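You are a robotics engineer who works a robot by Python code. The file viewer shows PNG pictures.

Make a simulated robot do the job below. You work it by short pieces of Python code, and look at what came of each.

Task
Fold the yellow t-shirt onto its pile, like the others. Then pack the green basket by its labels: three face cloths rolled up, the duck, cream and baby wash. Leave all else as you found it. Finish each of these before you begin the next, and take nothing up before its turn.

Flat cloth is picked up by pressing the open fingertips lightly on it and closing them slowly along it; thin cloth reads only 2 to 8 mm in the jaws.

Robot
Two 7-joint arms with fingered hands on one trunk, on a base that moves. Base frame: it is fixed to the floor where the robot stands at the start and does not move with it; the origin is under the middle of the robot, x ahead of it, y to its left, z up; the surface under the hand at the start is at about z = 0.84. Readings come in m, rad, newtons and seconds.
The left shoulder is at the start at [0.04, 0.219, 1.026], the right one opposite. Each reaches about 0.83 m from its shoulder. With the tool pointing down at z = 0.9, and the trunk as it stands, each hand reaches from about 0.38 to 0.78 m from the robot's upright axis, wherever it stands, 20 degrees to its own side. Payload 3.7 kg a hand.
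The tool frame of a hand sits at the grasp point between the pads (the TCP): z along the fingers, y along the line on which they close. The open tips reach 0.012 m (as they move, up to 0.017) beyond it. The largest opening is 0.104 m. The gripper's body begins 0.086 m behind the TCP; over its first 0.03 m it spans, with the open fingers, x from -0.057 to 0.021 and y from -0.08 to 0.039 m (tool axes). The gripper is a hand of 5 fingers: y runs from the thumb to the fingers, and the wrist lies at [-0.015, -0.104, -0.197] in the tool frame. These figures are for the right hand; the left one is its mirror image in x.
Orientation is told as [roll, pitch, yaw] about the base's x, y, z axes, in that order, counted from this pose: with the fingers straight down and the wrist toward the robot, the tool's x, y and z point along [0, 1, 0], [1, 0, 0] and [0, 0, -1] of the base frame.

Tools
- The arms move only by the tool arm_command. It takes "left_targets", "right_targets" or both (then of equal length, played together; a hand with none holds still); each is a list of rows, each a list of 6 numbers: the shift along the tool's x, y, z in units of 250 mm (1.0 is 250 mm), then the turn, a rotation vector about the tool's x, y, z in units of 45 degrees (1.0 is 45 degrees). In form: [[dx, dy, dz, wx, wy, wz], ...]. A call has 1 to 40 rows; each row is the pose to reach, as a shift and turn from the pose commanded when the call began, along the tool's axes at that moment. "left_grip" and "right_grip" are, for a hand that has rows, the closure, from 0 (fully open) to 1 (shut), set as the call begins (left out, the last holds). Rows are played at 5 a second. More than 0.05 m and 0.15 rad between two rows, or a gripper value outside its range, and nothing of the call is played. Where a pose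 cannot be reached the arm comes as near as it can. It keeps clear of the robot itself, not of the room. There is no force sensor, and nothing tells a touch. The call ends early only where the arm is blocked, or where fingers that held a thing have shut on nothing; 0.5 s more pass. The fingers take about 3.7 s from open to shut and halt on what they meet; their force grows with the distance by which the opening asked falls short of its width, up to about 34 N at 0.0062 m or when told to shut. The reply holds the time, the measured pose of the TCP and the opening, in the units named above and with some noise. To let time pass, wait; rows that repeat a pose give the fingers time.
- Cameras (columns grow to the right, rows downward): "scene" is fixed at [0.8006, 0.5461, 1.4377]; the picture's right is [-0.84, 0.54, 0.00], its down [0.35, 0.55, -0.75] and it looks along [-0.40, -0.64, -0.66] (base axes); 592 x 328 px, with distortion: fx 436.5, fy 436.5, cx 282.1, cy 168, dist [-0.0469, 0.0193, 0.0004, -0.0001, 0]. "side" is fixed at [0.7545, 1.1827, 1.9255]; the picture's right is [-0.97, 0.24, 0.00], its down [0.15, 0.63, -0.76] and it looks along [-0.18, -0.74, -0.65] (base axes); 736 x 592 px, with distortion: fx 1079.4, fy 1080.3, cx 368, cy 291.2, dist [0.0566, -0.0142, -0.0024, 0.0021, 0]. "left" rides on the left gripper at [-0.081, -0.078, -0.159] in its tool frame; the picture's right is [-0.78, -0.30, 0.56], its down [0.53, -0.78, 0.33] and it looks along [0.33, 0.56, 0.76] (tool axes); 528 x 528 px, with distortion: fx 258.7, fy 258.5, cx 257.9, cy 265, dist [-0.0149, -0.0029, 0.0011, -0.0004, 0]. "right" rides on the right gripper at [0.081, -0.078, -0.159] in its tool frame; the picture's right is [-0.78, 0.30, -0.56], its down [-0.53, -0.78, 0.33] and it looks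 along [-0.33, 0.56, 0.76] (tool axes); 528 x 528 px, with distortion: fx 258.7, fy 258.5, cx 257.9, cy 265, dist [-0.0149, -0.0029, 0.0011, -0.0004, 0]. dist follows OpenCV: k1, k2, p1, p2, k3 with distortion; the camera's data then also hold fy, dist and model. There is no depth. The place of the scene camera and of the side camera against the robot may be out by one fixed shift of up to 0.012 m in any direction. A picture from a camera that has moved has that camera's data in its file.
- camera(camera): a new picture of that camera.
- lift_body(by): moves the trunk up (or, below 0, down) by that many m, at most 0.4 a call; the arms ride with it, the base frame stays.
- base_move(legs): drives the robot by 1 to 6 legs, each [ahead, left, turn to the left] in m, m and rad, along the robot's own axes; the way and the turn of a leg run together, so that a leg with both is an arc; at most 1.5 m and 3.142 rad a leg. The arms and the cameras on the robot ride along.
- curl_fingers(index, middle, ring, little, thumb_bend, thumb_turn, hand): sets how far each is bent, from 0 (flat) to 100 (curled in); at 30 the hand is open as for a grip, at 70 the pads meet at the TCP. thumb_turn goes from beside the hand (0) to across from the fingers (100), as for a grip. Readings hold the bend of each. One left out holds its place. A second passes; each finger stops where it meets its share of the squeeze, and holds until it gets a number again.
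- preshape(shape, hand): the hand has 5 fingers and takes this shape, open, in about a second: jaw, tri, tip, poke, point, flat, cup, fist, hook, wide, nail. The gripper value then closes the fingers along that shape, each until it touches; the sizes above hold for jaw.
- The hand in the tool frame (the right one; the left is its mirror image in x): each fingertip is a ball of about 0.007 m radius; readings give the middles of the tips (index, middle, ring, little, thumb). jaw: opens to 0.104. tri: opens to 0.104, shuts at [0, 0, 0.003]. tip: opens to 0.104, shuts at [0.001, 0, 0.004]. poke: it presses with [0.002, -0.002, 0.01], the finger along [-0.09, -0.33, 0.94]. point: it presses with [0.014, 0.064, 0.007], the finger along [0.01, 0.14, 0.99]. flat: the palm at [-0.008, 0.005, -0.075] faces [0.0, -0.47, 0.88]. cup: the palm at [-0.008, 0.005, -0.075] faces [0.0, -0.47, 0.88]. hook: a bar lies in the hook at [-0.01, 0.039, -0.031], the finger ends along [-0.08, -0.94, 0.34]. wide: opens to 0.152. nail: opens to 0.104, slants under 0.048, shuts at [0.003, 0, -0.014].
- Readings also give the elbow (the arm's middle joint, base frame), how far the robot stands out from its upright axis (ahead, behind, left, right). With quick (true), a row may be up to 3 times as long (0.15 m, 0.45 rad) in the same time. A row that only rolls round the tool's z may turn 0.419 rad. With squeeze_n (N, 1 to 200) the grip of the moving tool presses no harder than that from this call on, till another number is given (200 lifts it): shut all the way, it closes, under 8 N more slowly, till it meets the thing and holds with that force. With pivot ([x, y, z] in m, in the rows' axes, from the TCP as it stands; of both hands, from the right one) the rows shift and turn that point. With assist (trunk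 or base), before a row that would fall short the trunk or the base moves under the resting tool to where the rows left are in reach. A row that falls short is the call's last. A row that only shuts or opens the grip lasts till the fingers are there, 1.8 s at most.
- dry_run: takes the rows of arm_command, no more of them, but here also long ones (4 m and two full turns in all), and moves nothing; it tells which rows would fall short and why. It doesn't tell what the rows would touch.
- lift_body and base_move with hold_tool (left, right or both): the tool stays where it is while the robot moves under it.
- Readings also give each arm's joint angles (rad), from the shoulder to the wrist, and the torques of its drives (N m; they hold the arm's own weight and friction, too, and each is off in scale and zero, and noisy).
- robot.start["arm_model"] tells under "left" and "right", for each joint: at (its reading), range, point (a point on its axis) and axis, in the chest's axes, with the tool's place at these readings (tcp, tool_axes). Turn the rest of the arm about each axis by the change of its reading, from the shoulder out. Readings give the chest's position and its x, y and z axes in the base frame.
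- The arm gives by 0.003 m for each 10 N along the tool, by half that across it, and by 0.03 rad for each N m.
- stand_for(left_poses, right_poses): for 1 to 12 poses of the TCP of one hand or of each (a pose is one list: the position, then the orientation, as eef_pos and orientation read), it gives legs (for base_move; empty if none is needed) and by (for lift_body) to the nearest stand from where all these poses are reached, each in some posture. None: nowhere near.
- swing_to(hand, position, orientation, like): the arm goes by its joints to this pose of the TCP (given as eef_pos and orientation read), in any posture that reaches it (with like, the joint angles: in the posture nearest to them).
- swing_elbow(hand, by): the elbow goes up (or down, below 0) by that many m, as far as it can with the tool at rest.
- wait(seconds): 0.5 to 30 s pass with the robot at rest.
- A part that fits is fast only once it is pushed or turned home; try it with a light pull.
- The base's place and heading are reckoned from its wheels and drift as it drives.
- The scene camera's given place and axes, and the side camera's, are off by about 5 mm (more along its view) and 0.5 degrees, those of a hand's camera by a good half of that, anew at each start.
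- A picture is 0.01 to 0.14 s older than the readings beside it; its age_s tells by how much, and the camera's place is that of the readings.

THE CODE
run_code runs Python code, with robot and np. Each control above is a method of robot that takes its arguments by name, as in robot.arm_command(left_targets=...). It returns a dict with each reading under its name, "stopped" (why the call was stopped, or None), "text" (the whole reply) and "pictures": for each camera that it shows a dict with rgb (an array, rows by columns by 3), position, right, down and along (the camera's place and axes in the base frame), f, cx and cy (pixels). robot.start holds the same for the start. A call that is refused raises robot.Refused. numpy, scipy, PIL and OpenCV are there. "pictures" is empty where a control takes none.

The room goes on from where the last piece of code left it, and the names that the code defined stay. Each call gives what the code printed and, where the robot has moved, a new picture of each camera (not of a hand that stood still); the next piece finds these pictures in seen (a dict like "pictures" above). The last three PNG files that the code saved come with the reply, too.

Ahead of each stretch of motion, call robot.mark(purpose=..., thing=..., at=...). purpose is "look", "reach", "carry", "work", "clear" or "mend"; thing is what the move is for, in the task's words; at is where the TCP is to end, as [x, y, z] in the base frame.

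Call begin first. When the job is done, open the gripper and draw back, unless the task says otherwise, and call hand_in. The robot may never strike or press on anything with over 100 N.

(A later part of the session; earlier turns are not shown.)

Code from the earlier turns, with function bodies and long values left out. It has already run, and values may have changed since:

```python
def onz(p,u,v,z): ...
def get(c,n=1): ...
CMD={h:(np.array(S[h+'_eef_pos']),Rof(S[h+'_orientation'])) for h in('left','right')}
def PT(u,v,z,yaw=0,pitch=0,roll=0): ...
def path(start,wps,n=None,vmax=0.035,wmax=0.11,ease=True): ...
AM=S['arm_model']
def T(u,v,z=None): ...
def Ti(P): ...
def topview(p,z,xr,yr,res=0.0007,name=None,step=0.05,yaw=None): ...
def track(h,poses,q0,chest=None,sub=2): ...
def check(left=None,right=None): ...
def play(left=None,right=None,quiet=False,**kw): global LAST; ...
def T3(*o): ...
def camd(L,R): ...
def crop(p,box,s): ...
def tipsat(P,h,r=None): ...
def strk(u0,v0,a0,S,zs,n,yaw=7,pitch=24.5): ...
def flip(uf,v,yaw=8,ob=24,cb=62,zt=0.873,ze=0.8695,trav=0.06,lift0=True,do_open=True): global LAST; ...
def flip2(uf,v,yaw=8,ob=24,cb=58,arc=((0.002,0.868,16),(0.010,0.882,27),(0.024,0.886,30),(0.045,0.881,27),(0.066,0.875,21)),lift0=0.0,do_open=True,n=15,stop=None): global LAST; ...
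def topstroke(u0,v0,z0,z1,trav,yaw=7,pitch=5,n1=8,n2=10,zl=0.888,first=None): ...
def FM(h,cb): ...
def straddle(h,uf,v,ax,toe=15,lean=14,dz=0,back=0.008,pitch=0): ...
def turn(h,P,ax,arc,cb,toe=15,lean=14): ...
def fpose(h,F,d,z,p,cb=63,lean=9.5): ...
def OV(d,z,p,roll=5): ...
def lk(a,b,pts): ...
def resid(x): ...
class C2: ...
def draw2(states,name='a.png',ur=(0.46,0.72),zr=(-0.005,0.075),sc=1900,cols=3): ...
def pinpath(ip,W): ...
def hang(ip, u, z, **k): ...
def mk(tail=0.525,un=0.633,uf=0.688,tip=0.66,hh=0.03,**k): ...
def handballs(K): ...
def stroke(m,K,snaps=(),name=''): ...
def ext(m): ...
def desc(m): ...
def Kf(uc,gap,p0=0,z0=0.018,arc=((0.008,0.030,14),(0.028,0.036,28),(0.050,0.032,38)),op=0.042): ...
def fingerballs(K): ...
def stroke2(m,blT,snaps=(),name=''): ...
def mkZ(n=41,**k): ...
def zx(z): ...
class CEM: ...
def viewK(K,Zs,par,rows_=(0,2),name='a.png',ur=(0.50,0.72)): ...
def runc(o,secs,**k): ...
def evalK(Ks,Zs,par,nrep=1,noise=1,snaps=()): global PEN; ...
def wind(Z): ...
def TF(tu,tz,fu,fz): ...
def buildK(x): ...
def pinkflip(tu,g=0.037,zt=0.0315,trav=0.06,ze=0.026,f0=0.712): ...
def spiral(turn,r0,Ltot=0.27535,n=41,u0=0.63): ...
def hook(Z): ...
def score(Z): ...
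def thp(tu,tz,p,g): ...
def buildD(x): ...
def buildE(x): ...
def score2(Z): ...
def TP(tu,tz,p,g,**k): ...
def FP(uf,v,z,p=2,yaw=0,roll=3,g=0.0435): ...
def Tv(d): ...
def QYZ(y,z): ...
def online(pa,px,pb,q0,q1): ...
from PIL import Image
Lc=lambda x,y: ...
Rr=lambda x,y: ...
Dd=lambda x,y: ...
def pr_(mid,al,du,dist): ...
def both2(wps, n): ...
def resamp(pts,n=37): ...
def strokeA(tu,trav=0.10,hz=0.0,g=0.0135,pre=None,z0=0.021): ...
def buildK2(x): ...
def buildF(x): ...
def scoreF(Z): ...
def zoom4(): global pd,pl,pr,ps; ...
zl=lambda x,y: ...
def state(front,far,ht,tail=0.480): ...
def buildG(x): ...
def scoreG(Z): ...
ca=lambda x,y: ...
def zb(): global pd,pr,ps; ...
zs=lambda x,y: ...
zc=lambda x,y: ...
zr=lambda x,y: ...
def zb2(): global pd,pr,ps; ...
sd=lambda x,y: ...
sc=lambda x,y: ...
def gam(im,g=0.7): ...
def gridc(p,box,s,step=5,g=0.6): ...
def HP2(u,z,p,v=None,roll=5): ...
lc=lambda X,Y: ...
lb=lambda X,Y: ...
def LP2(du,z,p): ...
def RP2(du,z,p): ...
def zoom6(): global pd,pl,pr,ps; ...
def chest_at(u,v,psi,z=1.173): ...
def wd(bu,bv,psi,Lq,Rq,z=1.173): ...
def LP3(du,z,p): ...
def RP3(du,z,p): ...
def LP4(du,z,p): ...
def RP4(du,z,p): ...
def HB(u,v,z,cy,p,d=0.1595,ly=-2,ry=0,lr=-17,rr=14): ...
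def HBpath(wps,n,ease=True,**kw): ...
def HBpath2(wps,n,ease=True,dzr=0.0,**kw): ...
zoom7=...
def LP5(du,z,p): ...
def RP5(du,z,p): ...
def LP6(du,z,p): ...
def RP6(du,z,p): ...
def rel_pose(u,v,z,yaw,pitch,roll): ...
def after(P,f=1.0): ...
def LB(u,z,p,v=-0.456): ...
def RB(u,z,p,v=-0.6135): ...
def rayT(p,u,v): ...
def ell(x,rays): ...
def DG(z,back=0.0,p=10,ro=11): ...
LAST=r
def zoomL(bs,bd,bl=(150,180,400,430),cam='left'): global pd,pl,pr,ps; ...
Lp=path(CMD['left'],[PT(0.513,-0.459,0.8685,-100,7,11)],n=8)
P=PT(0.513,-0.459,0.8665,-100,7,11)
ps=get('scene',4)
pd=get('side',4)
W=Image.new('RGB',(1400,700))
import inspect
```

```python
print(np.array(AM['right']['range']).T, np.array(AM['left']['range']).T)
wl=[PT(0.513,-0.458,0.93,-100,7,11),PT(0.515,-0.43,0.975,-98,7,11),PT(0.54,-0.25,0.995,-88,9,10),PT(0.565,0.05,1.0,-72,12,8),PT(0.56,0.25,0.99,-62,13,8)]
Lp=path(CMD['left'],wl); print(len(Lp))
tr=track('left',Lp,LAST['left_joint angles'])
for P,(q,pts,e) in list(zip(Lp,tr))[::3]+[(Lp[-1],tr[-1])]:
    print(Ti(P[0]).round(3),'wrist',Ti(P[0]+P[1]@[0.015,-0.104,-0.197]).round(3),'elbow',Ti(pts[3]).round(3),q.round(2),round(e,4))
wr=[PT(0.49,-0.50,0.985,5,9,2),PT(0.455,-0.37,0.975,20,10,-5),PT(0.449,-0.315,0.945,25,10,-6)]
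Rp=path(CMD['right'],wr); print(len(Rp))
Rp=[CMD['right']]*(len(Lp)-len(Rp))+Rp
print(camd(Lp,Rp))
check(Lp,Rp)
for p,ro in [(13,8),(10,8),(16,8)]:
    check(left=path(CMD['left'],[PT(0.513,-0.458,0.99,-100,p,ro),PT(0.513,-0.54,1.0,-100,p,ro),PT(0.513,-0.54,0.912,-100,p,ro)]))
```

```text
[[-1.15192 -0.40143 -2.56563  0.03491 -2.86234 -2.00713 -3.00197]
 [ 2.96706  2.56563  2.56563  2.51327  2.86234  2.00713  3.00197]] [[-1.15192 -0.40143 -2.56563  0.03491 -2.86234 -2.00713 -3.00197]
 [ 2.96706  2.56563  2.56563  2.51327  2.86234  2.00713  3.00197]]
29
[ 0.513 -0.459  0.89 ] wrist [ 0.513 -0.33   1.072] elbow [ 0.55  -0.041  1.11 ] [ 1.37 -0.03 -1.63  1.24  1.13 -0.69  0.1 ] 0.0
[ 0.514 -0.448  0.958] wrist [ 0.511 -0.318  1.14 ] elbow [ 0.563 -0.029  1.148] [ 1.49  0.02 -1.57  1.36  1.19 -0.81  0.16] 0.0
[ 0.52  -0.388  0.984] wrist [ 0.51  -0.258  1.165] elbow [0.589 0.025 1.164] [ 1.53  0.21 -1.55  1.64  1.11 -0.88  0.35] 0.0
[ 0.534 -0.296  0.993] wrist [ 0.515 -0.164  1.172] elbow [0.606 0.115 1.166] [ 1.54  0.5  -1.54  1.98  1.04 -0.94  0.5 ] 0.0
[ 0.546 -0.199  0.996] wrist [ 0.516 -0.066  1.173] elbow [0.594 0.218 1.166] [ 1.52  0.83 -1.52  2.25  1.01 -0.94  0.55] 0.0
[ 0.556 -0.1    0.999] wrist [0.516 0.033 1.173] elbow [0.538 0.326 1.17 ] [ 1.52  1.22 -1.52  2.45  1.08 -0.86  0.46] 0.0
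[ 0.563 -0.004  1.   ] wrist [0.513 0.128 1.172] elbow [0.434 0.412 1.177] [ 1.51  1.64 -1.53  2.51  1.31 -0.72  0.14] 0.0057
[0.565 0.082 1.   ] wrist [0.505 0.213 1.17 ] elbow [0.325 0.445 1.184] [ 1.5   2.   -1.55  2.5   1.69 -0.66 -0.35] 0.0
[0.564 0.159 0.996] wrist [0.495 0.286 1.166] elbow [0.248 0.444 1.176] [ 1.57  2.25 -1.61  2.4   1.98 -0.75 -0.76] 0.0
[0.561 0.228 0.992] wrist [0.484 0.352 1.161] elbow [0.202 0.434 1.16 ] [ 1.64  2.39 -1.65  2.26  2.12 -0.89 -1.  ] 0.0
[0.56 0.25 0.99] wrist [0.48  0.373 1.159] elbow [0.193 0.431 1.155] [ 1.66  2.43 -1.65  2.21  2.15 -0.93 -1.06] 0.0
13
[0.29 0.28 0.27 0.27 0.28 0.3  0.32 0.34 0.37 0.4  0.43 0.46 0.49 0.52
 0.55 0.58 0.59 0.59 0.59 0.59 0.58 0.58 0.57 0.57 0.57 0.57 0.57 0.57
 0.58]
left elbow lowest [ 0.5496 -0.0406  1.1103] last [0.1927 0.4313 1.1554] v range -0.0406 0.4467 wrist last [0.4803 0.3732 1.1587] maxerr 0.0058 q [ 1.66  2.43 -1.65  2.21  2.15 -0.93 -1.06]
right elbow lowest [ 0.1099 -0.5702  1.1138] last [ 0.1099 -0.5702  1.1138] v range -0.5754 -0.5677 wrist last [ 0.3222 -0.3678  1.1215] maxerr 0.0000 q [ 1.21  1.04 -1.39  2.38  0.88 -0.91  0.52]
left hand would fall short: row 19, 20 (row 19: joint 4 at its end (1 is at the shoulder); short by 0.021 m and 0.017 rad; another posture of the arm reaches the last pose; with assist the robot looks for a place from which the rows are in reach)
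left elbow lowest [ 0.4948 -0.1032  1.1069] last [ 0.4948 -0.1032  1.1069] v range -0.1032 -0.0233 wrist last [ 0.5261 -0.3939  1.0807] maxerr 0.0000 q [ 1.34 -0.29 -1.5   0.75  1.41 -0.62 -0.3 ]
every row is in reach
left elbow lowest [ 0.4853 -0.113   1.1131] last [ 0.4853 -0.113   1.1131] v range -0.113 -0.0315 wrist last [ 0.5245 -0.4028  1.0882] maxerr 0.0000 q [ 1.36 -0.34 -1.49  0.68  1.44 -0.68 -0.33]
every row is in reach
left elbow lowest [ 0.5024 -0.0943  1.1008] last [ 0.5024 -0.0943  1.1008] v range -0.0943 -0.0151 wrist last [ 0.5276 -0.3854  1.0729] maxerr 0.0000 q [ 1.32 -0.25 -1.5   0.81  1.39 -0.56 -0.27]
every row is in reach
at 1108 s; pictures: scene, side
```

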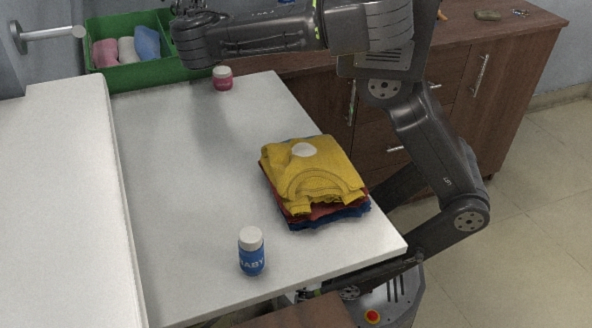

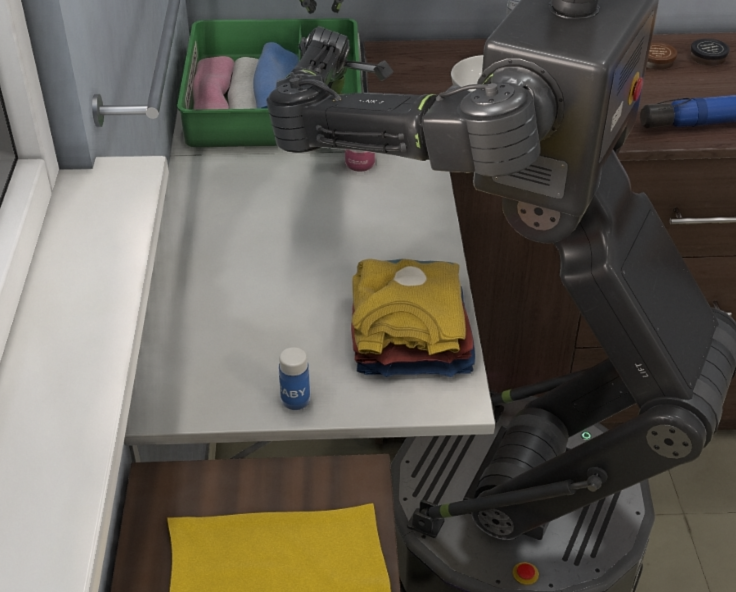

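```python
wl=[PT(0.513,-0.458,0.93,-100,7,11),PT(0.517,-0.43,0.975,-99,7,11),PT(0.56,-0.25,0.99,-93,9,10),PT(0.60,0.0,0.99,-87,11,8),PT(0.567,0.255,0.985,-82,12,8)]
Lp=path(CMD['left'],wl); print(len(Lp))
tr=track('left',Lp,LAST['left_joint angles'])
for P,(q,pts,e) in list(zip(Lp,tr))[::3]+[(Lp[-1],tr[-1])]:
    print(Ti(P[0]).round(3),'wrist',Ti(P[0]+P[1]@[0.015,-0.104,-0.197]).round(3),'elbow',Ti(pts[3]).round(3),q.round(2),round(e,4))
wr=[PT(0.49,-0.50,0.985,5,6,5),PT(0.458,-0.37,0.975,20,9,-3),PT(0.450,-0.315,0.945,25,10,-6)]
Rp=path(CMD['right'],wr,n=17)
Rp=[CMD['right']]*(len(Lp)-len(Rp))+Rp
print(camd(Lp,Rp))
ok=check(Lp,Rp)
if ok:
    robot.mark(purpose='clear',thing='duck',at=list(map(float,Lp[-1][0])))
    robot.mark(purpose='clear',thing='duck',at=list(map(float,Lp[5][0])))
    r=play(left=Lp[:6],quiet=True)
    robot.mark(purpose='reach',thing='cream',at=list(map(float,T(0.454,-0.305,0.868))))
    r=play(left=Lp[6:],right=Rp[6:],right_grip=0.22)
    zoom7((95,10,265,125),(185,10,405,185))
```

```text
30
[ 0.513 -0.459  0.889] wrist [ 0.513 -0.33   1.072] elbow [ 0.55  -0.041  1.11 ] [ 1.37 -0.03 -1.63  1.24  1.13 -0.69  0.1 ] 0.0
[ 0.514 -0.449  0.956] wrist [ 0.513 -0.32   1.139] elbow [ 0.563 -0.03   1.147] [ 1.48  0.02 -1.57  1.35  1.2  -0.8   0.14] 0.0
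[ 0.525 -0.393  0.982] wrist [ 0.52  -0.262  1.163] elbow [0.588 0.024 1.161] [ 1.53  0.21 -1.55  1.6   1.16 -0.85  0.26] 0.0
[ 0.547 -0.306  0.989] wrist [ 0.538 -0.173  1.168] elbow [0.606 0.113 1.163] [ 1.53  0.49 -1.54  1.89  1.14 -0.87  0.32] 0.0
[ 0.568 -0.211  0.99 ] wrist [ 0.555 -0.076  1.167] elbow [0.595 0.215 1.163] [ 1.51  0.82 -1.53  2.11  1.19 -0.83  0.26] 0.0
[ 0.591 -0.115  0.99 ] wrist [0.574 0.022 1.166] elbow [0.547 0.315 1.167] [ 1.51  1.17 -1.53  2.23  1.38 -0.74  0.01] 0.0
[ 0.601 -0.021  0.99 ] wrist [0.582 0.118 1.164] elbow [0.471 0.39  1.174] [ 1.49  1.51 -1.53  2.27  1.69 -0.7  -0.38] 0.0
[0.594 0.065 0.99 ] wrist [0.571 0.204 1.163] elbow [0.386 0.431 1.182] [ 1.48  1.81 -1.55  2.28  1.99 -0.74 -0.78] 0.0
[0.585 0.142 0.988] wrist [0.559 0.281 1.16 ] elbow [0.316 0.446 1.181] [ 1.53  2.03 -1.6   2.21  2.2  -0.87 -1.1 ] 0.0
[0.575 0.211 0.986] wrist [0.545 0.351 1.158] elbow [0.268 0.446 1.175] [ 1.57  2.18 -1.64  2.1   2.3  -1.04 -1.32] 0.0
[0.567 0.255 0.985] wrist [0.535 0.395 1.156] elbow [0.246 0.444 1.171] [ 1.59  2.25 -1.65  2.    2.35 -1.15 -1.43] 0.0
[0.29 0.28 0.27 0.27 0.28 0.3  0.32 0.34 0.37 0.4  0.43 0.46 0.49 0.51
 0.52 0.53 0.55 0.56 0.56 0.57 0.58 0.58 0.59 0.59 0.6  0.6  0.61 0.62
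 0.62 0.63]
left elbow lowest [ 0.5496 -0.0406  1.1101] last [0.2456 0.4439 1.1706] v range -0.0406 0.4468 wrist last [0.5347 0.3951 1.1562] maxerr 0.0000 q [ 1.59  2.25 -1.65  2.    2.35 -1.15 -1.43]
right elbow lowest [ 0.1108 -0.5701  1.1134] last [ 0.1108 -0.5701  1.1134] v range -0.5755 -0.5677 wrist last [ 0.3232 -0.3678  1.1215] maxerr 0.0000 q [ 1.21  1.04 -1.39  2.37  0.88 -0.91  0.52]
every row is in reach
left T [0.5667 0.2581 0.9835] err [-0.0003  0.0031 -0.0015] ang [-0.2 -0.   0.3] w 0.0625 elbow [0.2447 0.4481 1.1668] 
   q [1.593, 2.257, -1.635, 2.014, 2.344, -1.147, -1.415] tau [-3.01, -0.07, 7.27, 0.41, 1.27, 0.25, -0.24] 
   idx [-0.0064, 0.038, 0.0039] [0.5665 0.2195 0.9869] th [-0.0006, -0.0404, 0.0031] [0.5609 0.2965 0.9719] [46.0, 46.0, 46.0, 46.0, 46.0, 100.0]
right T [ 0.452  -0.3142  0.9452] err [0.002  0.0008 0.0002] ang [-0.1  0.1  0.3] w 0.0788 elbow [ 0.1087 -0.5662  1.115 ] 
   q [1.215, 1.049, -1.381, 2.361, 0.911, -0.899, 0.492] tau [8.69, 2.91, 5.11, 1.0, -0.34, 0.88, 0.05] 
   idx [0.0062, 0.0472, 0.0044] [ 0.4924 -0.2888  0.9484] th [-0.0002, -0.0487, 0.0031] [ 0.4093 -0.3349  0.9338] [39.0, 39.0, 39.0, 41.0, 40.0, 99.0]
at 1115 s; pictures: scene, right, left, side, a.png
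```

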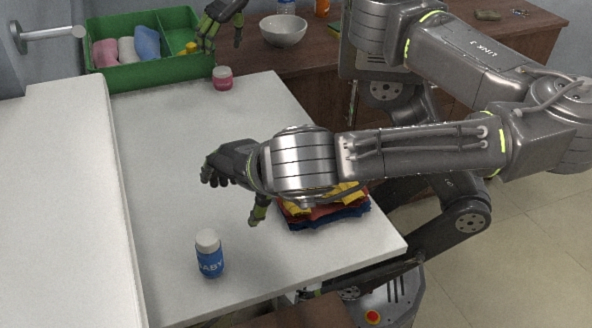

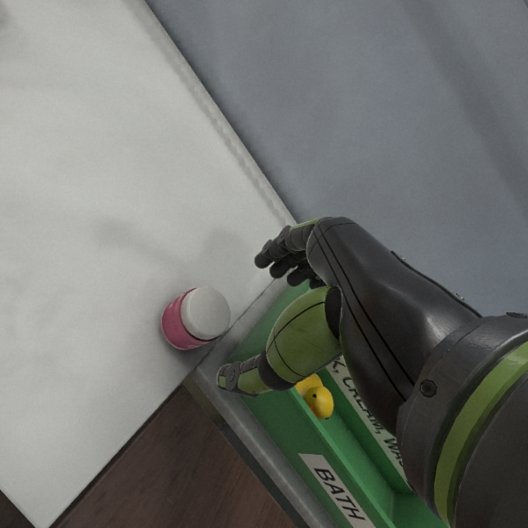

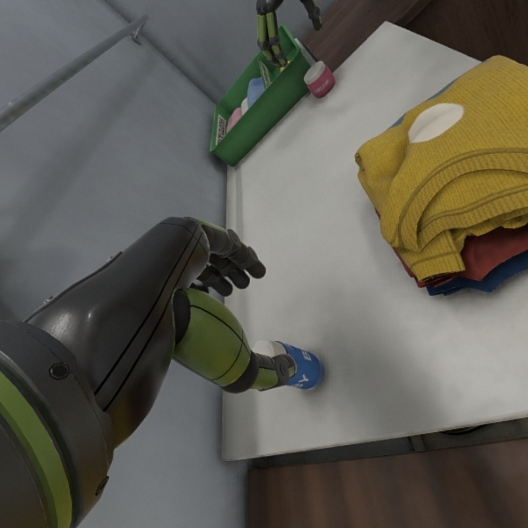

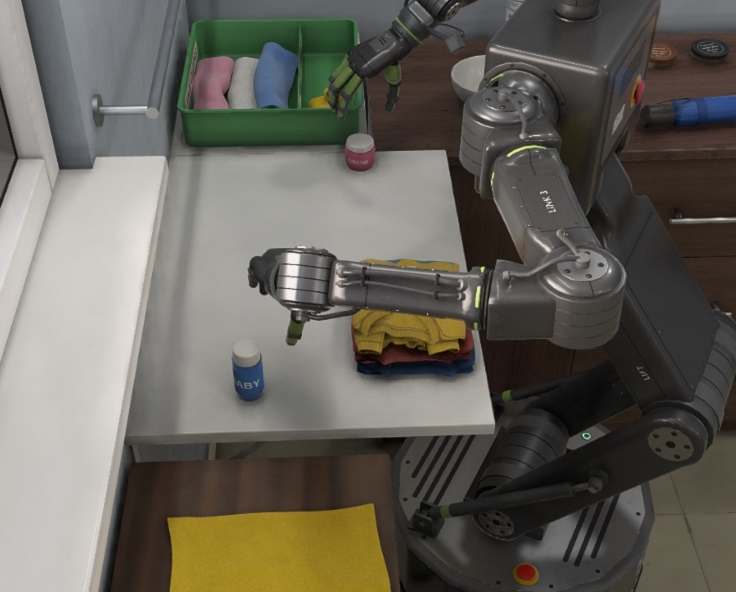

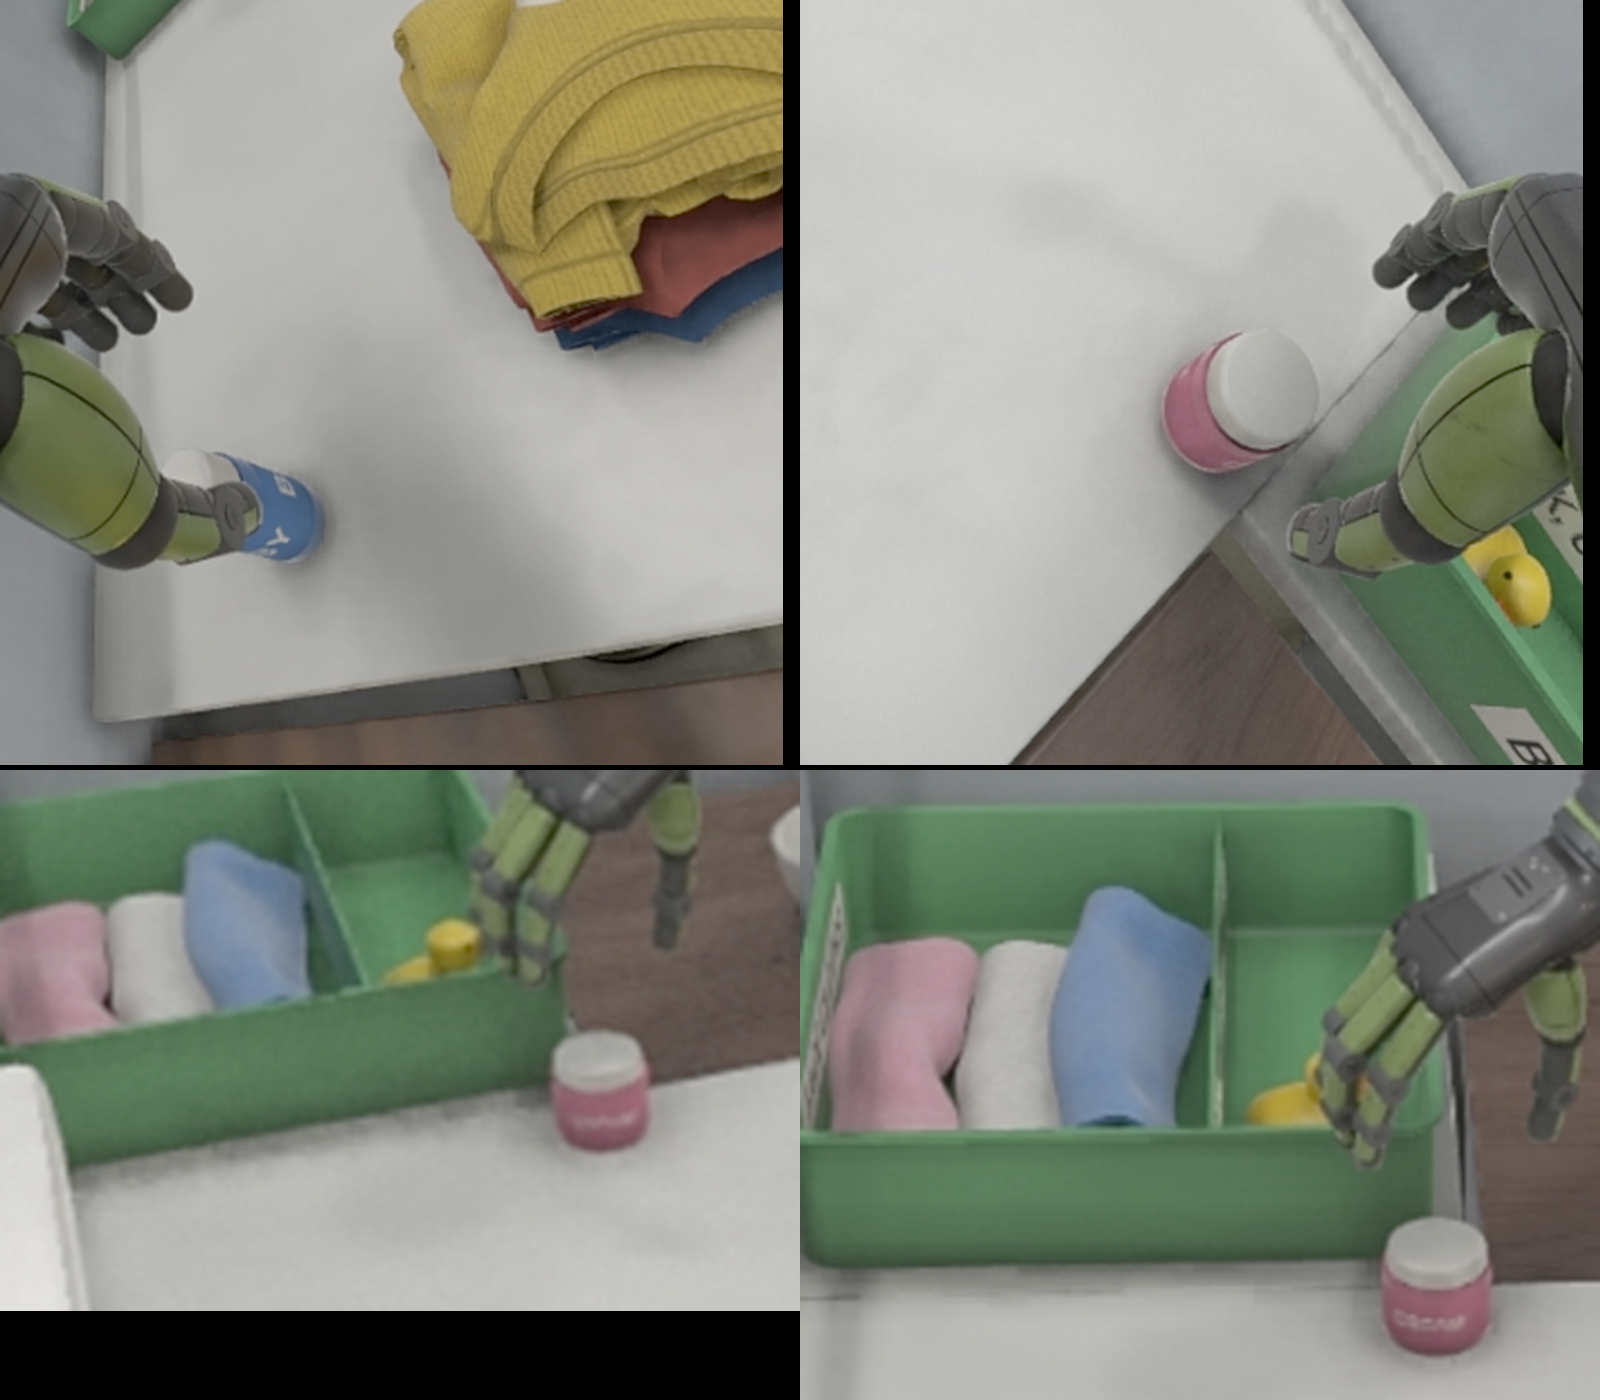

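```python
ps=get('scene',4); pd=get('side',4); pr=get('right',3); pl=get('left',3)
W=Image.new('RGB',(1600,1400))
W.paste(gridc(pr,(150,275,240,360),8.5,step=5,g=0.8),(0,0)); W.paste(gridc(pl,(240,325,335,400),8,step=5,g=0.8),(800,0))
W.paste(gridc(ps,(185,222,235,285),10,g=0.8),(0,740)); W.paste(gridc(pd,(220,333,280,408),8.5,g=0.8),(800,740)); W.save('a.png')
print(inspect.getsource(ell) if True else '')
```

```text
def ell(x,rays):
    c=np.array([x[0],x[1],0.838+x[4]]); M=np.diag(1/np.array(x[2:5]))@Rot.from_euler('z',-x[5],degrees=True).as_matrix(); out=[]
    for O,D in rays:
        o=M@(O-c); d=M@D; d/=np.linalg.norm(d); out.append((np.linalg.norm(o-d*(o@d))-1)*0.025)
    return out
at 1115 s; pictures: a.png
```

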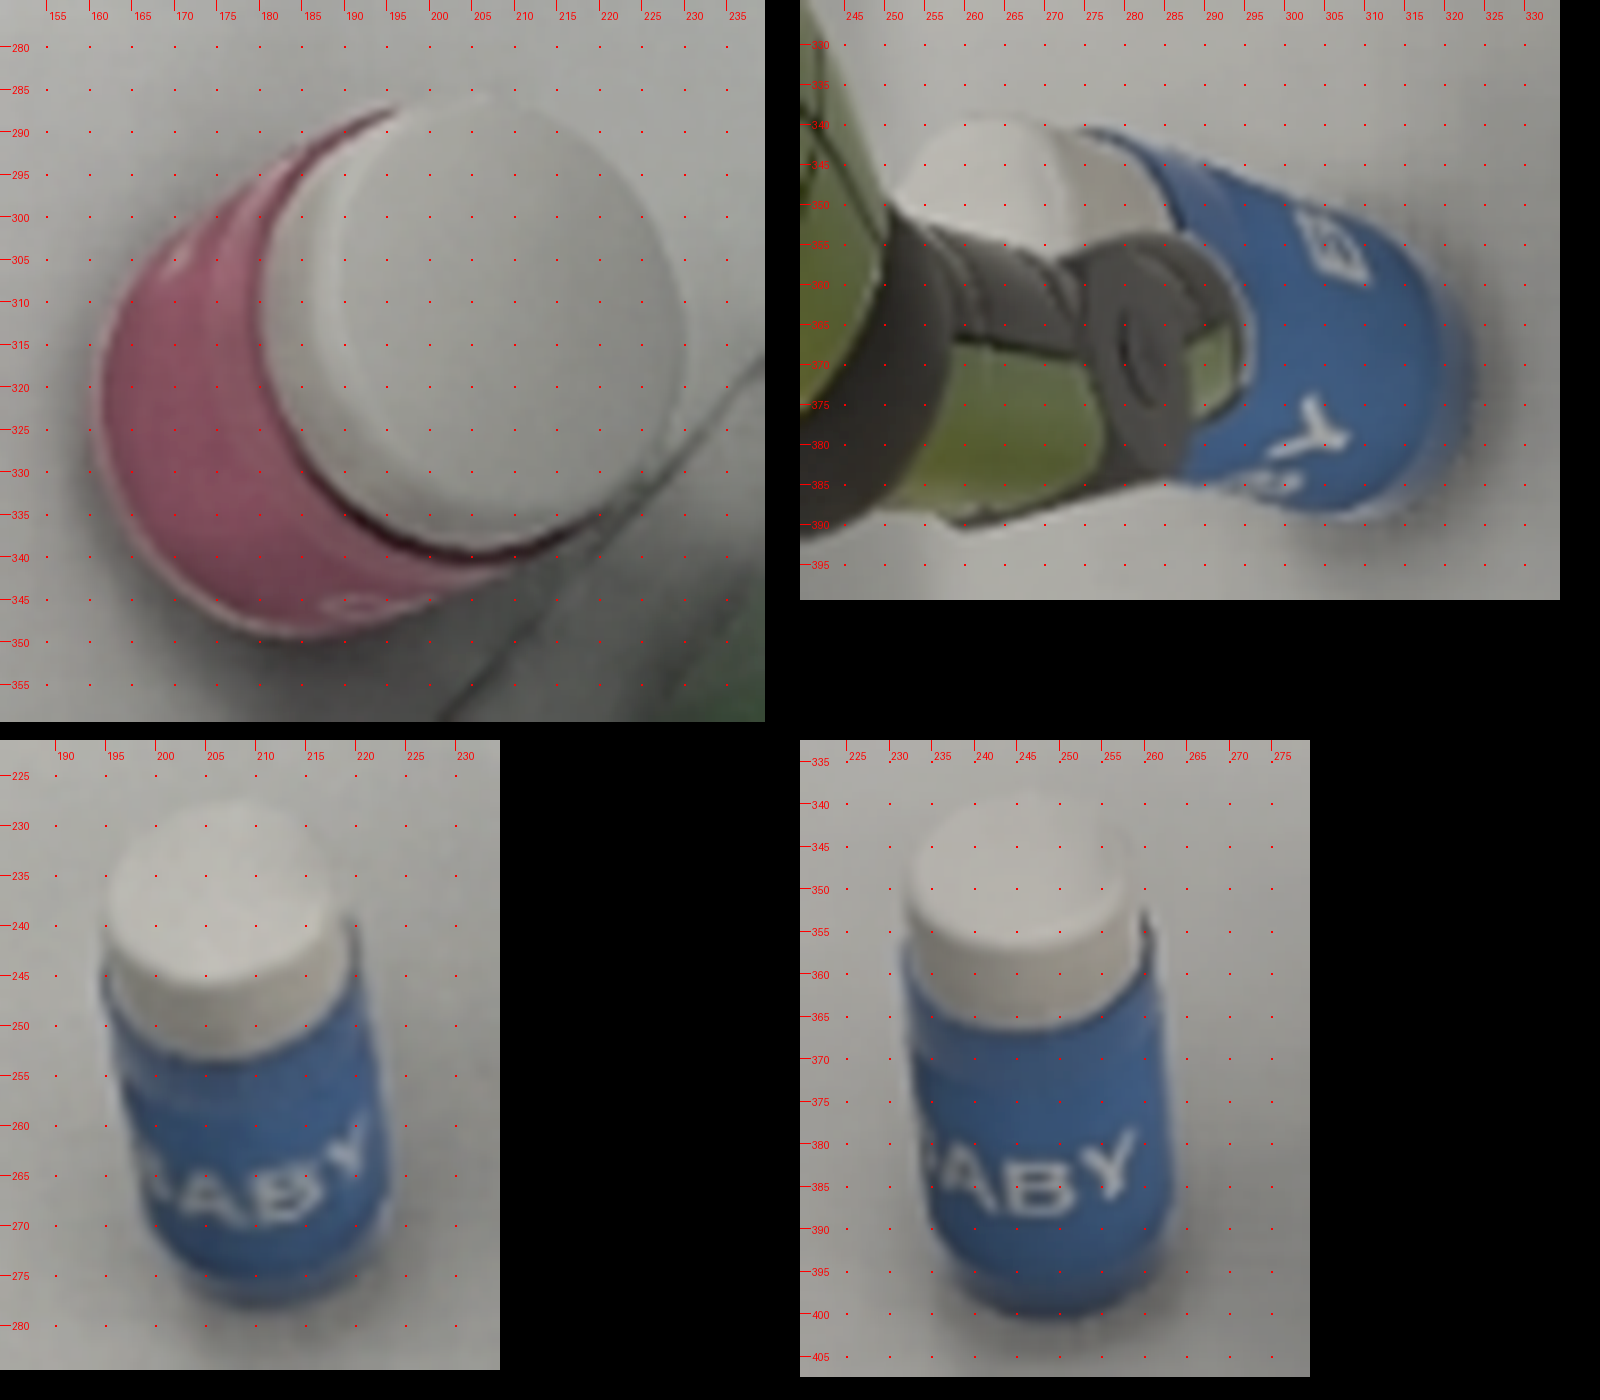

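```python
from scipy.optimize import least_squares
def cfit(p,pts,z):
    P=np.array([Ti(onz(p,u,v,z))[:2] for u,v in pts])
    s=least_squares(lambda x: np.linalg.norm(P-x[:2],axis=1)-x[2],np.r_[P.mean(0),0.025]); return s.x.round(4),np.abs(s.fun).max().round(4)
low=[(179.7,310),(181,300),(185,293),(190,289.5),(181,320),(184.5,328),(190,334),(197,338),(205,339.3),(212,338),(218,335)]
top=[(205,286),(212,287.5),(220,293.5),(226,302),(229.5,312),(229.5,320),(227,327),(187.5,310),(190,297),(190,322),(197,331)]
base=[(160.5,322),(162,332),(167,341),(175,347.5),(185,349.5),(162,312)]
for z in (0.872,0.876,0.88): print('low',z,cfit(pr,low,z))
for z in (0.884,0.888,0.892): print('top',z,cfit(pr,top,z))
for z in (0.842,0.846,0.85): print('base',z,cfit(pr,base,z))
print('wash top',T3((ps,206.3,236.9),(pd,244.9,347.8)))
print('fixed base',Ti(onz(ps,210.6,268.5,0.84)),Ti(onz(pd,249,390.5,0.84)))
wb=[(323.5,370),(321,360),(322,379),(317,386),(310,389)]
for z in (0.84,0.844): print('wash base',cfit(pl,wb,z))
wt=[(252,347),(256,341.5),(262,339),(268,341),(272,348),(273,355)]
for z in (0.922,0.926): print('wash top',cfit(pl,wt,z))
```

```text
low 0.872 (array([ 0.4681, -0.3019,  0.0259]), np.float64(0.0006))
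low 0.876 (array([ 0.4651, -0.3013,  0.0253]), np.float64(0.0006))
low 0.88 (array([ 0.4622, -0.3007,  0.0249]), np.float64(0.0006))
top 0.884 (array([ 0.4658, -0.3026,  0.0236]), np.float64(0.0009))
top 0.888 (array([ 0.4628, -0.3019,  0.0231]), np.float64(0.0008))
top 0.892 (array([ 0.4597, -0.3013,  0.0227]), np.float64(0.0008))
base 0.842 (array([ 0.4638, -0.302 ,  0.0265]), np.float64(0.0003))
base 0.846 (array([ 0.4613, -0.3015,  0.026 ]), np.float64(0.0003))
base 0.85 (array([ 0.4588, -0.301 ,  0.0255]), np.float64(0.0003))
wash top (array([0.6318, 0.2602, 0.9269]), [0.0, 0.0])
fixed base [0.6326 0.2544 0.84  ] [0.6327 0.2548 0.84  ]
wash base (array([0.6305, 0.2579, 0.02  ]), np.float64(0.0001))
wash base (array([0.628 , 0.2591, 0.0199]), np.float64(0.0001))
wash top (array([0.631 , 0.2583, 0.0174]), np.float64(0.0004))
wash top (array([0.6272, 0.2602, 0.0171]), np.float64(0.0003))
at 1115 s; pictures: none, as the robot has not moved
```

```python
CG=PT(0.4595,-0.301,0.871,25,7,-6)
Rp=path(CMD['right'],[PT(0.458,-0.303,0.91,25,8,-6),CG],n=7)
r=play(right=Rp)
zoomL((185,20,275,95),(310,90,410,173),(120,180,400,460),cam='right')
```

```text
right T [ 0.4606 -0.3002  0.8704] err [ 0.0011  0.0008 -0.0006] ang [-0.1 -0.   0.2] w 0.0788 elbow [ 0.1318 -0.5536  1.078 ] 
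   q [1.07, 0.934, -1.473, 2.251, 0.682, -0.867, 0.545] tau [9.4, 3.36, 4.93, 2.22, -0.45, 0.85, 0.06] 
   idx [0.0062, 0.0472, 0.0044] [ 0.5011 -0.2749  0.8712] th [-0.0002, -0.0487, 0.0031] [ 0.4175 -0.3212  0.8614] [39.0, 39.0, 39.0, 41.0, 40.0, 99.0]
at 1117 s; pictures: scene, right, side, a.png
```

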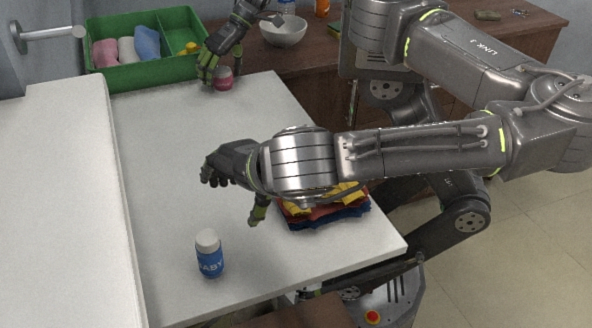

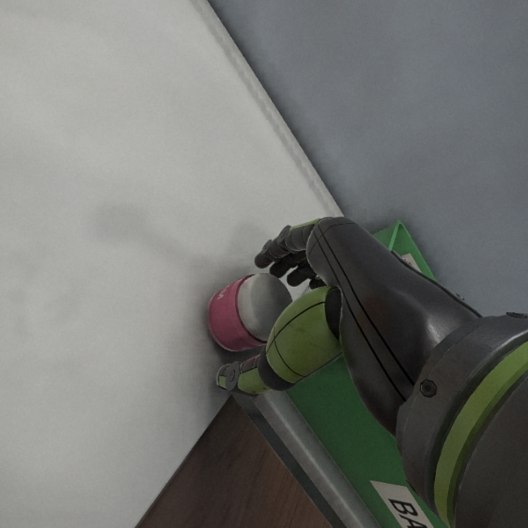

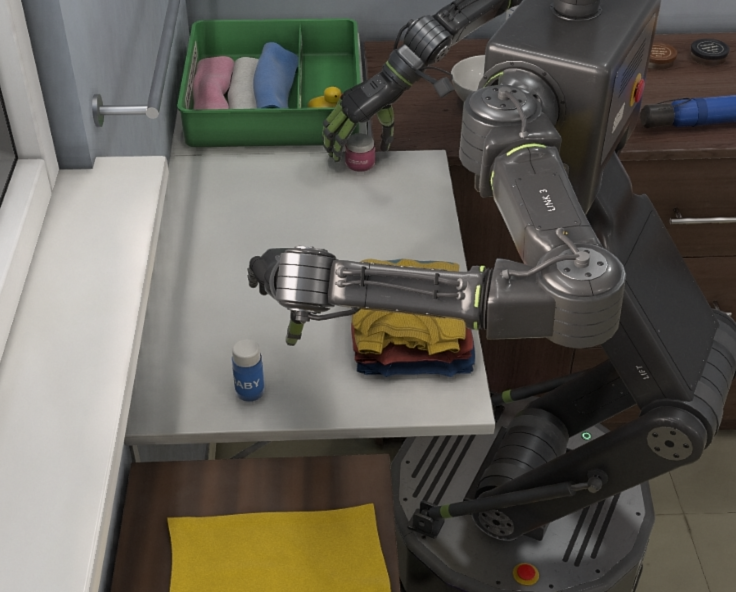

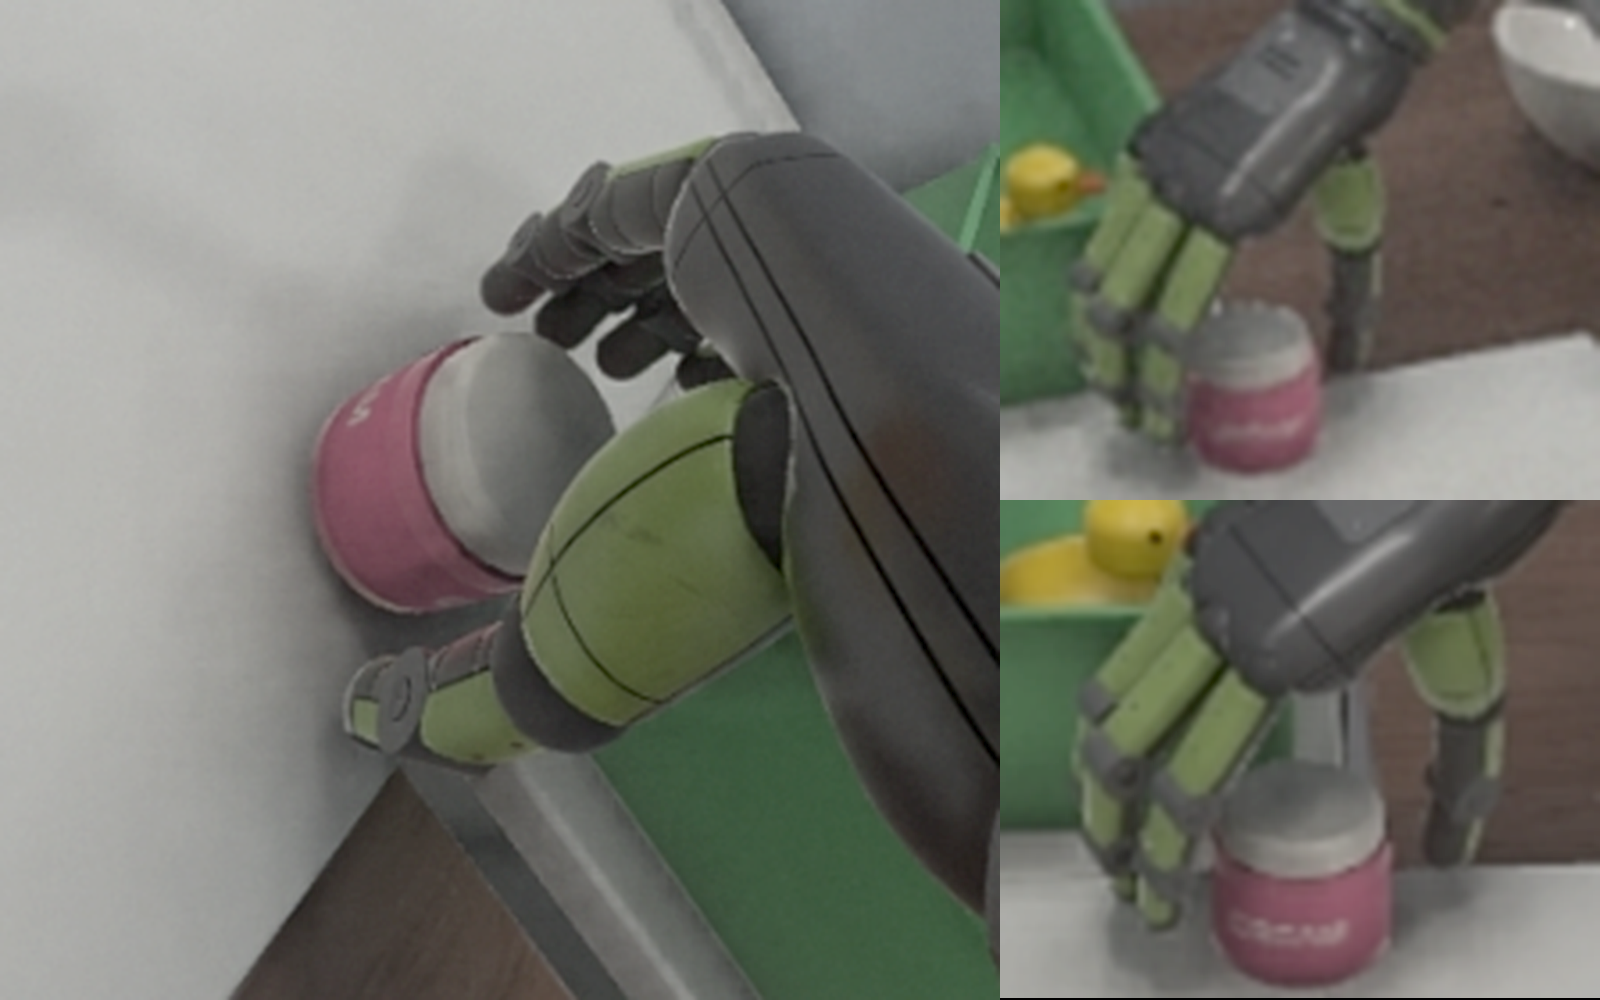

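```python
r=play(right=[CMD['right']]*4,right_grip=1.0,squeeze_n=10)
print(r['right_fingertips'])
wr=[PT(0.4595,-0.301,0.93,24,7,-6),PT(0.463,-0.325,0.975,15,7,-6),PT(0.49,-0.47,0.99,-25,7,-6),PT(0.516,-0.60,0.98,-62,7,-6),PT(0.517,-0.612,0.965,-66,7,-6)]
Rp=path(CMD['right'],wr); print(len(Rp))
check(right=Rp+path(Rp[-1],[PT(0.517,-0.614,0.875,-66,7,-6)]))
zoomL((185,20,275,95),(310,90,410,173),(120,180,400,460),cam='right')
```

```text
right T [ 0.4607 -0.3005  0.8703] err [ 0.0012  0.0005 -0.0007] ang [-0.1  0.1  0.2] w 0.0451 elbow [ 0.1318 -0.5536  1.078 ] 
   q [1.07, 0.934, -1.473, 2.251, 0.682, -0.867, 0.545] tau [9.99, 2.54, 5.1, 2.58, -0.43, 0.86, 0.09] 
   idx [0.0062, 0.0286, 0.004] [ 0.4844 -0.283   0.8691] th [-0.0002, -0.0313, 0.0019] [ 0.433  -0.314   0.8647] [53.0, 54.0, 58.0, 44.0, 50.0, 100.0]
[[0.0062, 0.0286, 0.004], [-0.0113, 0.0281, 0.0043], [-0.0284, 0.0241, -0.0001], [-0.0429, 0.0431, -0.012], [-0.0002, -0.0313, 0.0019]]
20
right elbow lowest [ 0.1328 -0.5556  1.0888] last [ 0.1827 -0.5435  1.0904] v range -0.566 -0.5435 wrist last [ 0.4703 -0.4949  1.0585] maxerr 0.0000 q [ 1.19  0.79 -1.38  1.52  0.53 -1.46  1.44]
every row is in reach
at 1120 s; pictures: scene, right, side, a.png
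```

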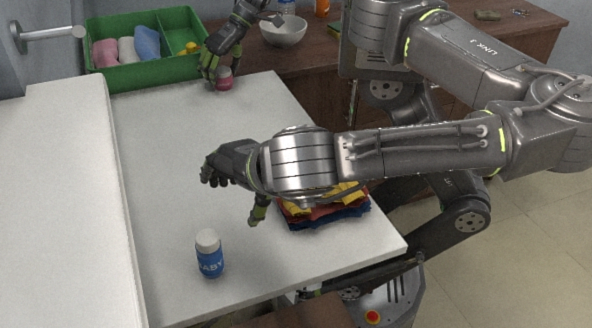

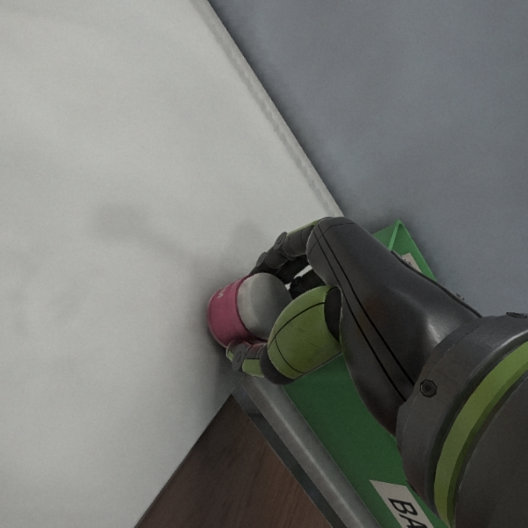

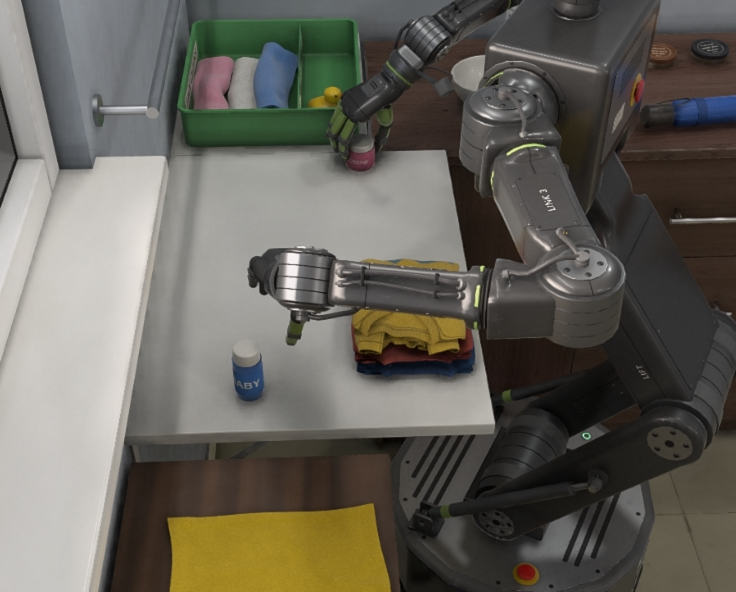

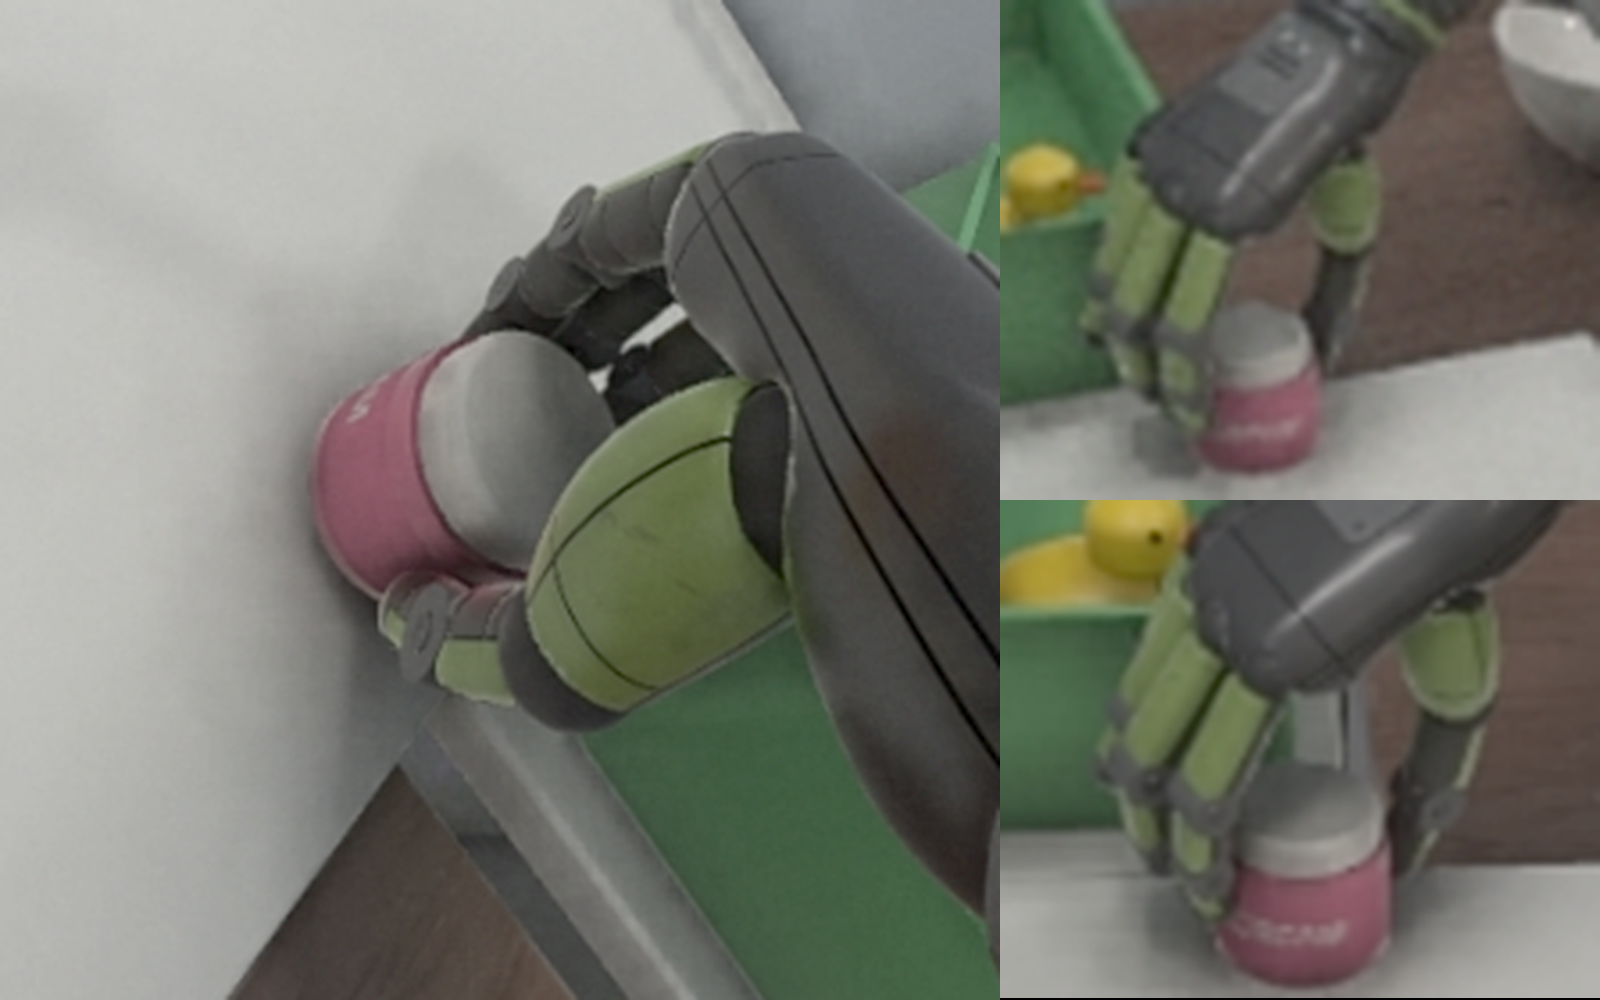

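```python
robot.mark(purpose='carry',thing='cream',at=list(map(float,T(0.517,-0.614,0.875))))
r=play(right=Rp)
zoom7((95,0,265,115),(185,0,405,175))
a=topview(pr,0.92,(0.42,0.64),(-0.74,-0.36),res=0.0004,step=0.02)
b=topview(pr,0.905,(0.42,0.64),(-0.74,-0.36),res=0.0004,step=0.02)
W=Image.new('RGB',(a.width,a.height*2)); W.paste(a,(0,0)); W.paste(b,(0,a.height)); gam(W,0.7).save('b.png')
print(tipsat(PT(0.517,-0.614,0.875,-66,7,-6),'right').round(3))
```

```text
right T [ 0.5182 -0.6113  0.9645] err [ 0.0012  0.0007 -0.0005] ang [-0.2 -0.   0.2] w 0.044 elbow [ 0.1836 -0.5525  1.1241] 
   q [1.333, 0.819, -1.306, 1.606, 0.634, -1.62, 1.335] tau [14.4, 2.22, 5.89, 0.83, -1.03, 0.14, 0.11] 
   idx [0.0062, 0.0286, 0.004] [ 0.5353 -0.6353  0.9635] th [-0.0007, -0.0301, 0.0026] [ 0.5052 -0.5847  0.9582] [53.0, 54.0, 58.0, 44.0, 53.0, 100.0]
[[ 0.534 -0.638  0.874]
 [ 0.518 -0.645  0.875]
 [ 0.501 -0.647  0.881]
 [ 0.496 -0.668  0.896]
 [ 0.504 -0.587  0.869]]
at 1125 s; pictures: scene, right, side, a.png, b.png
```

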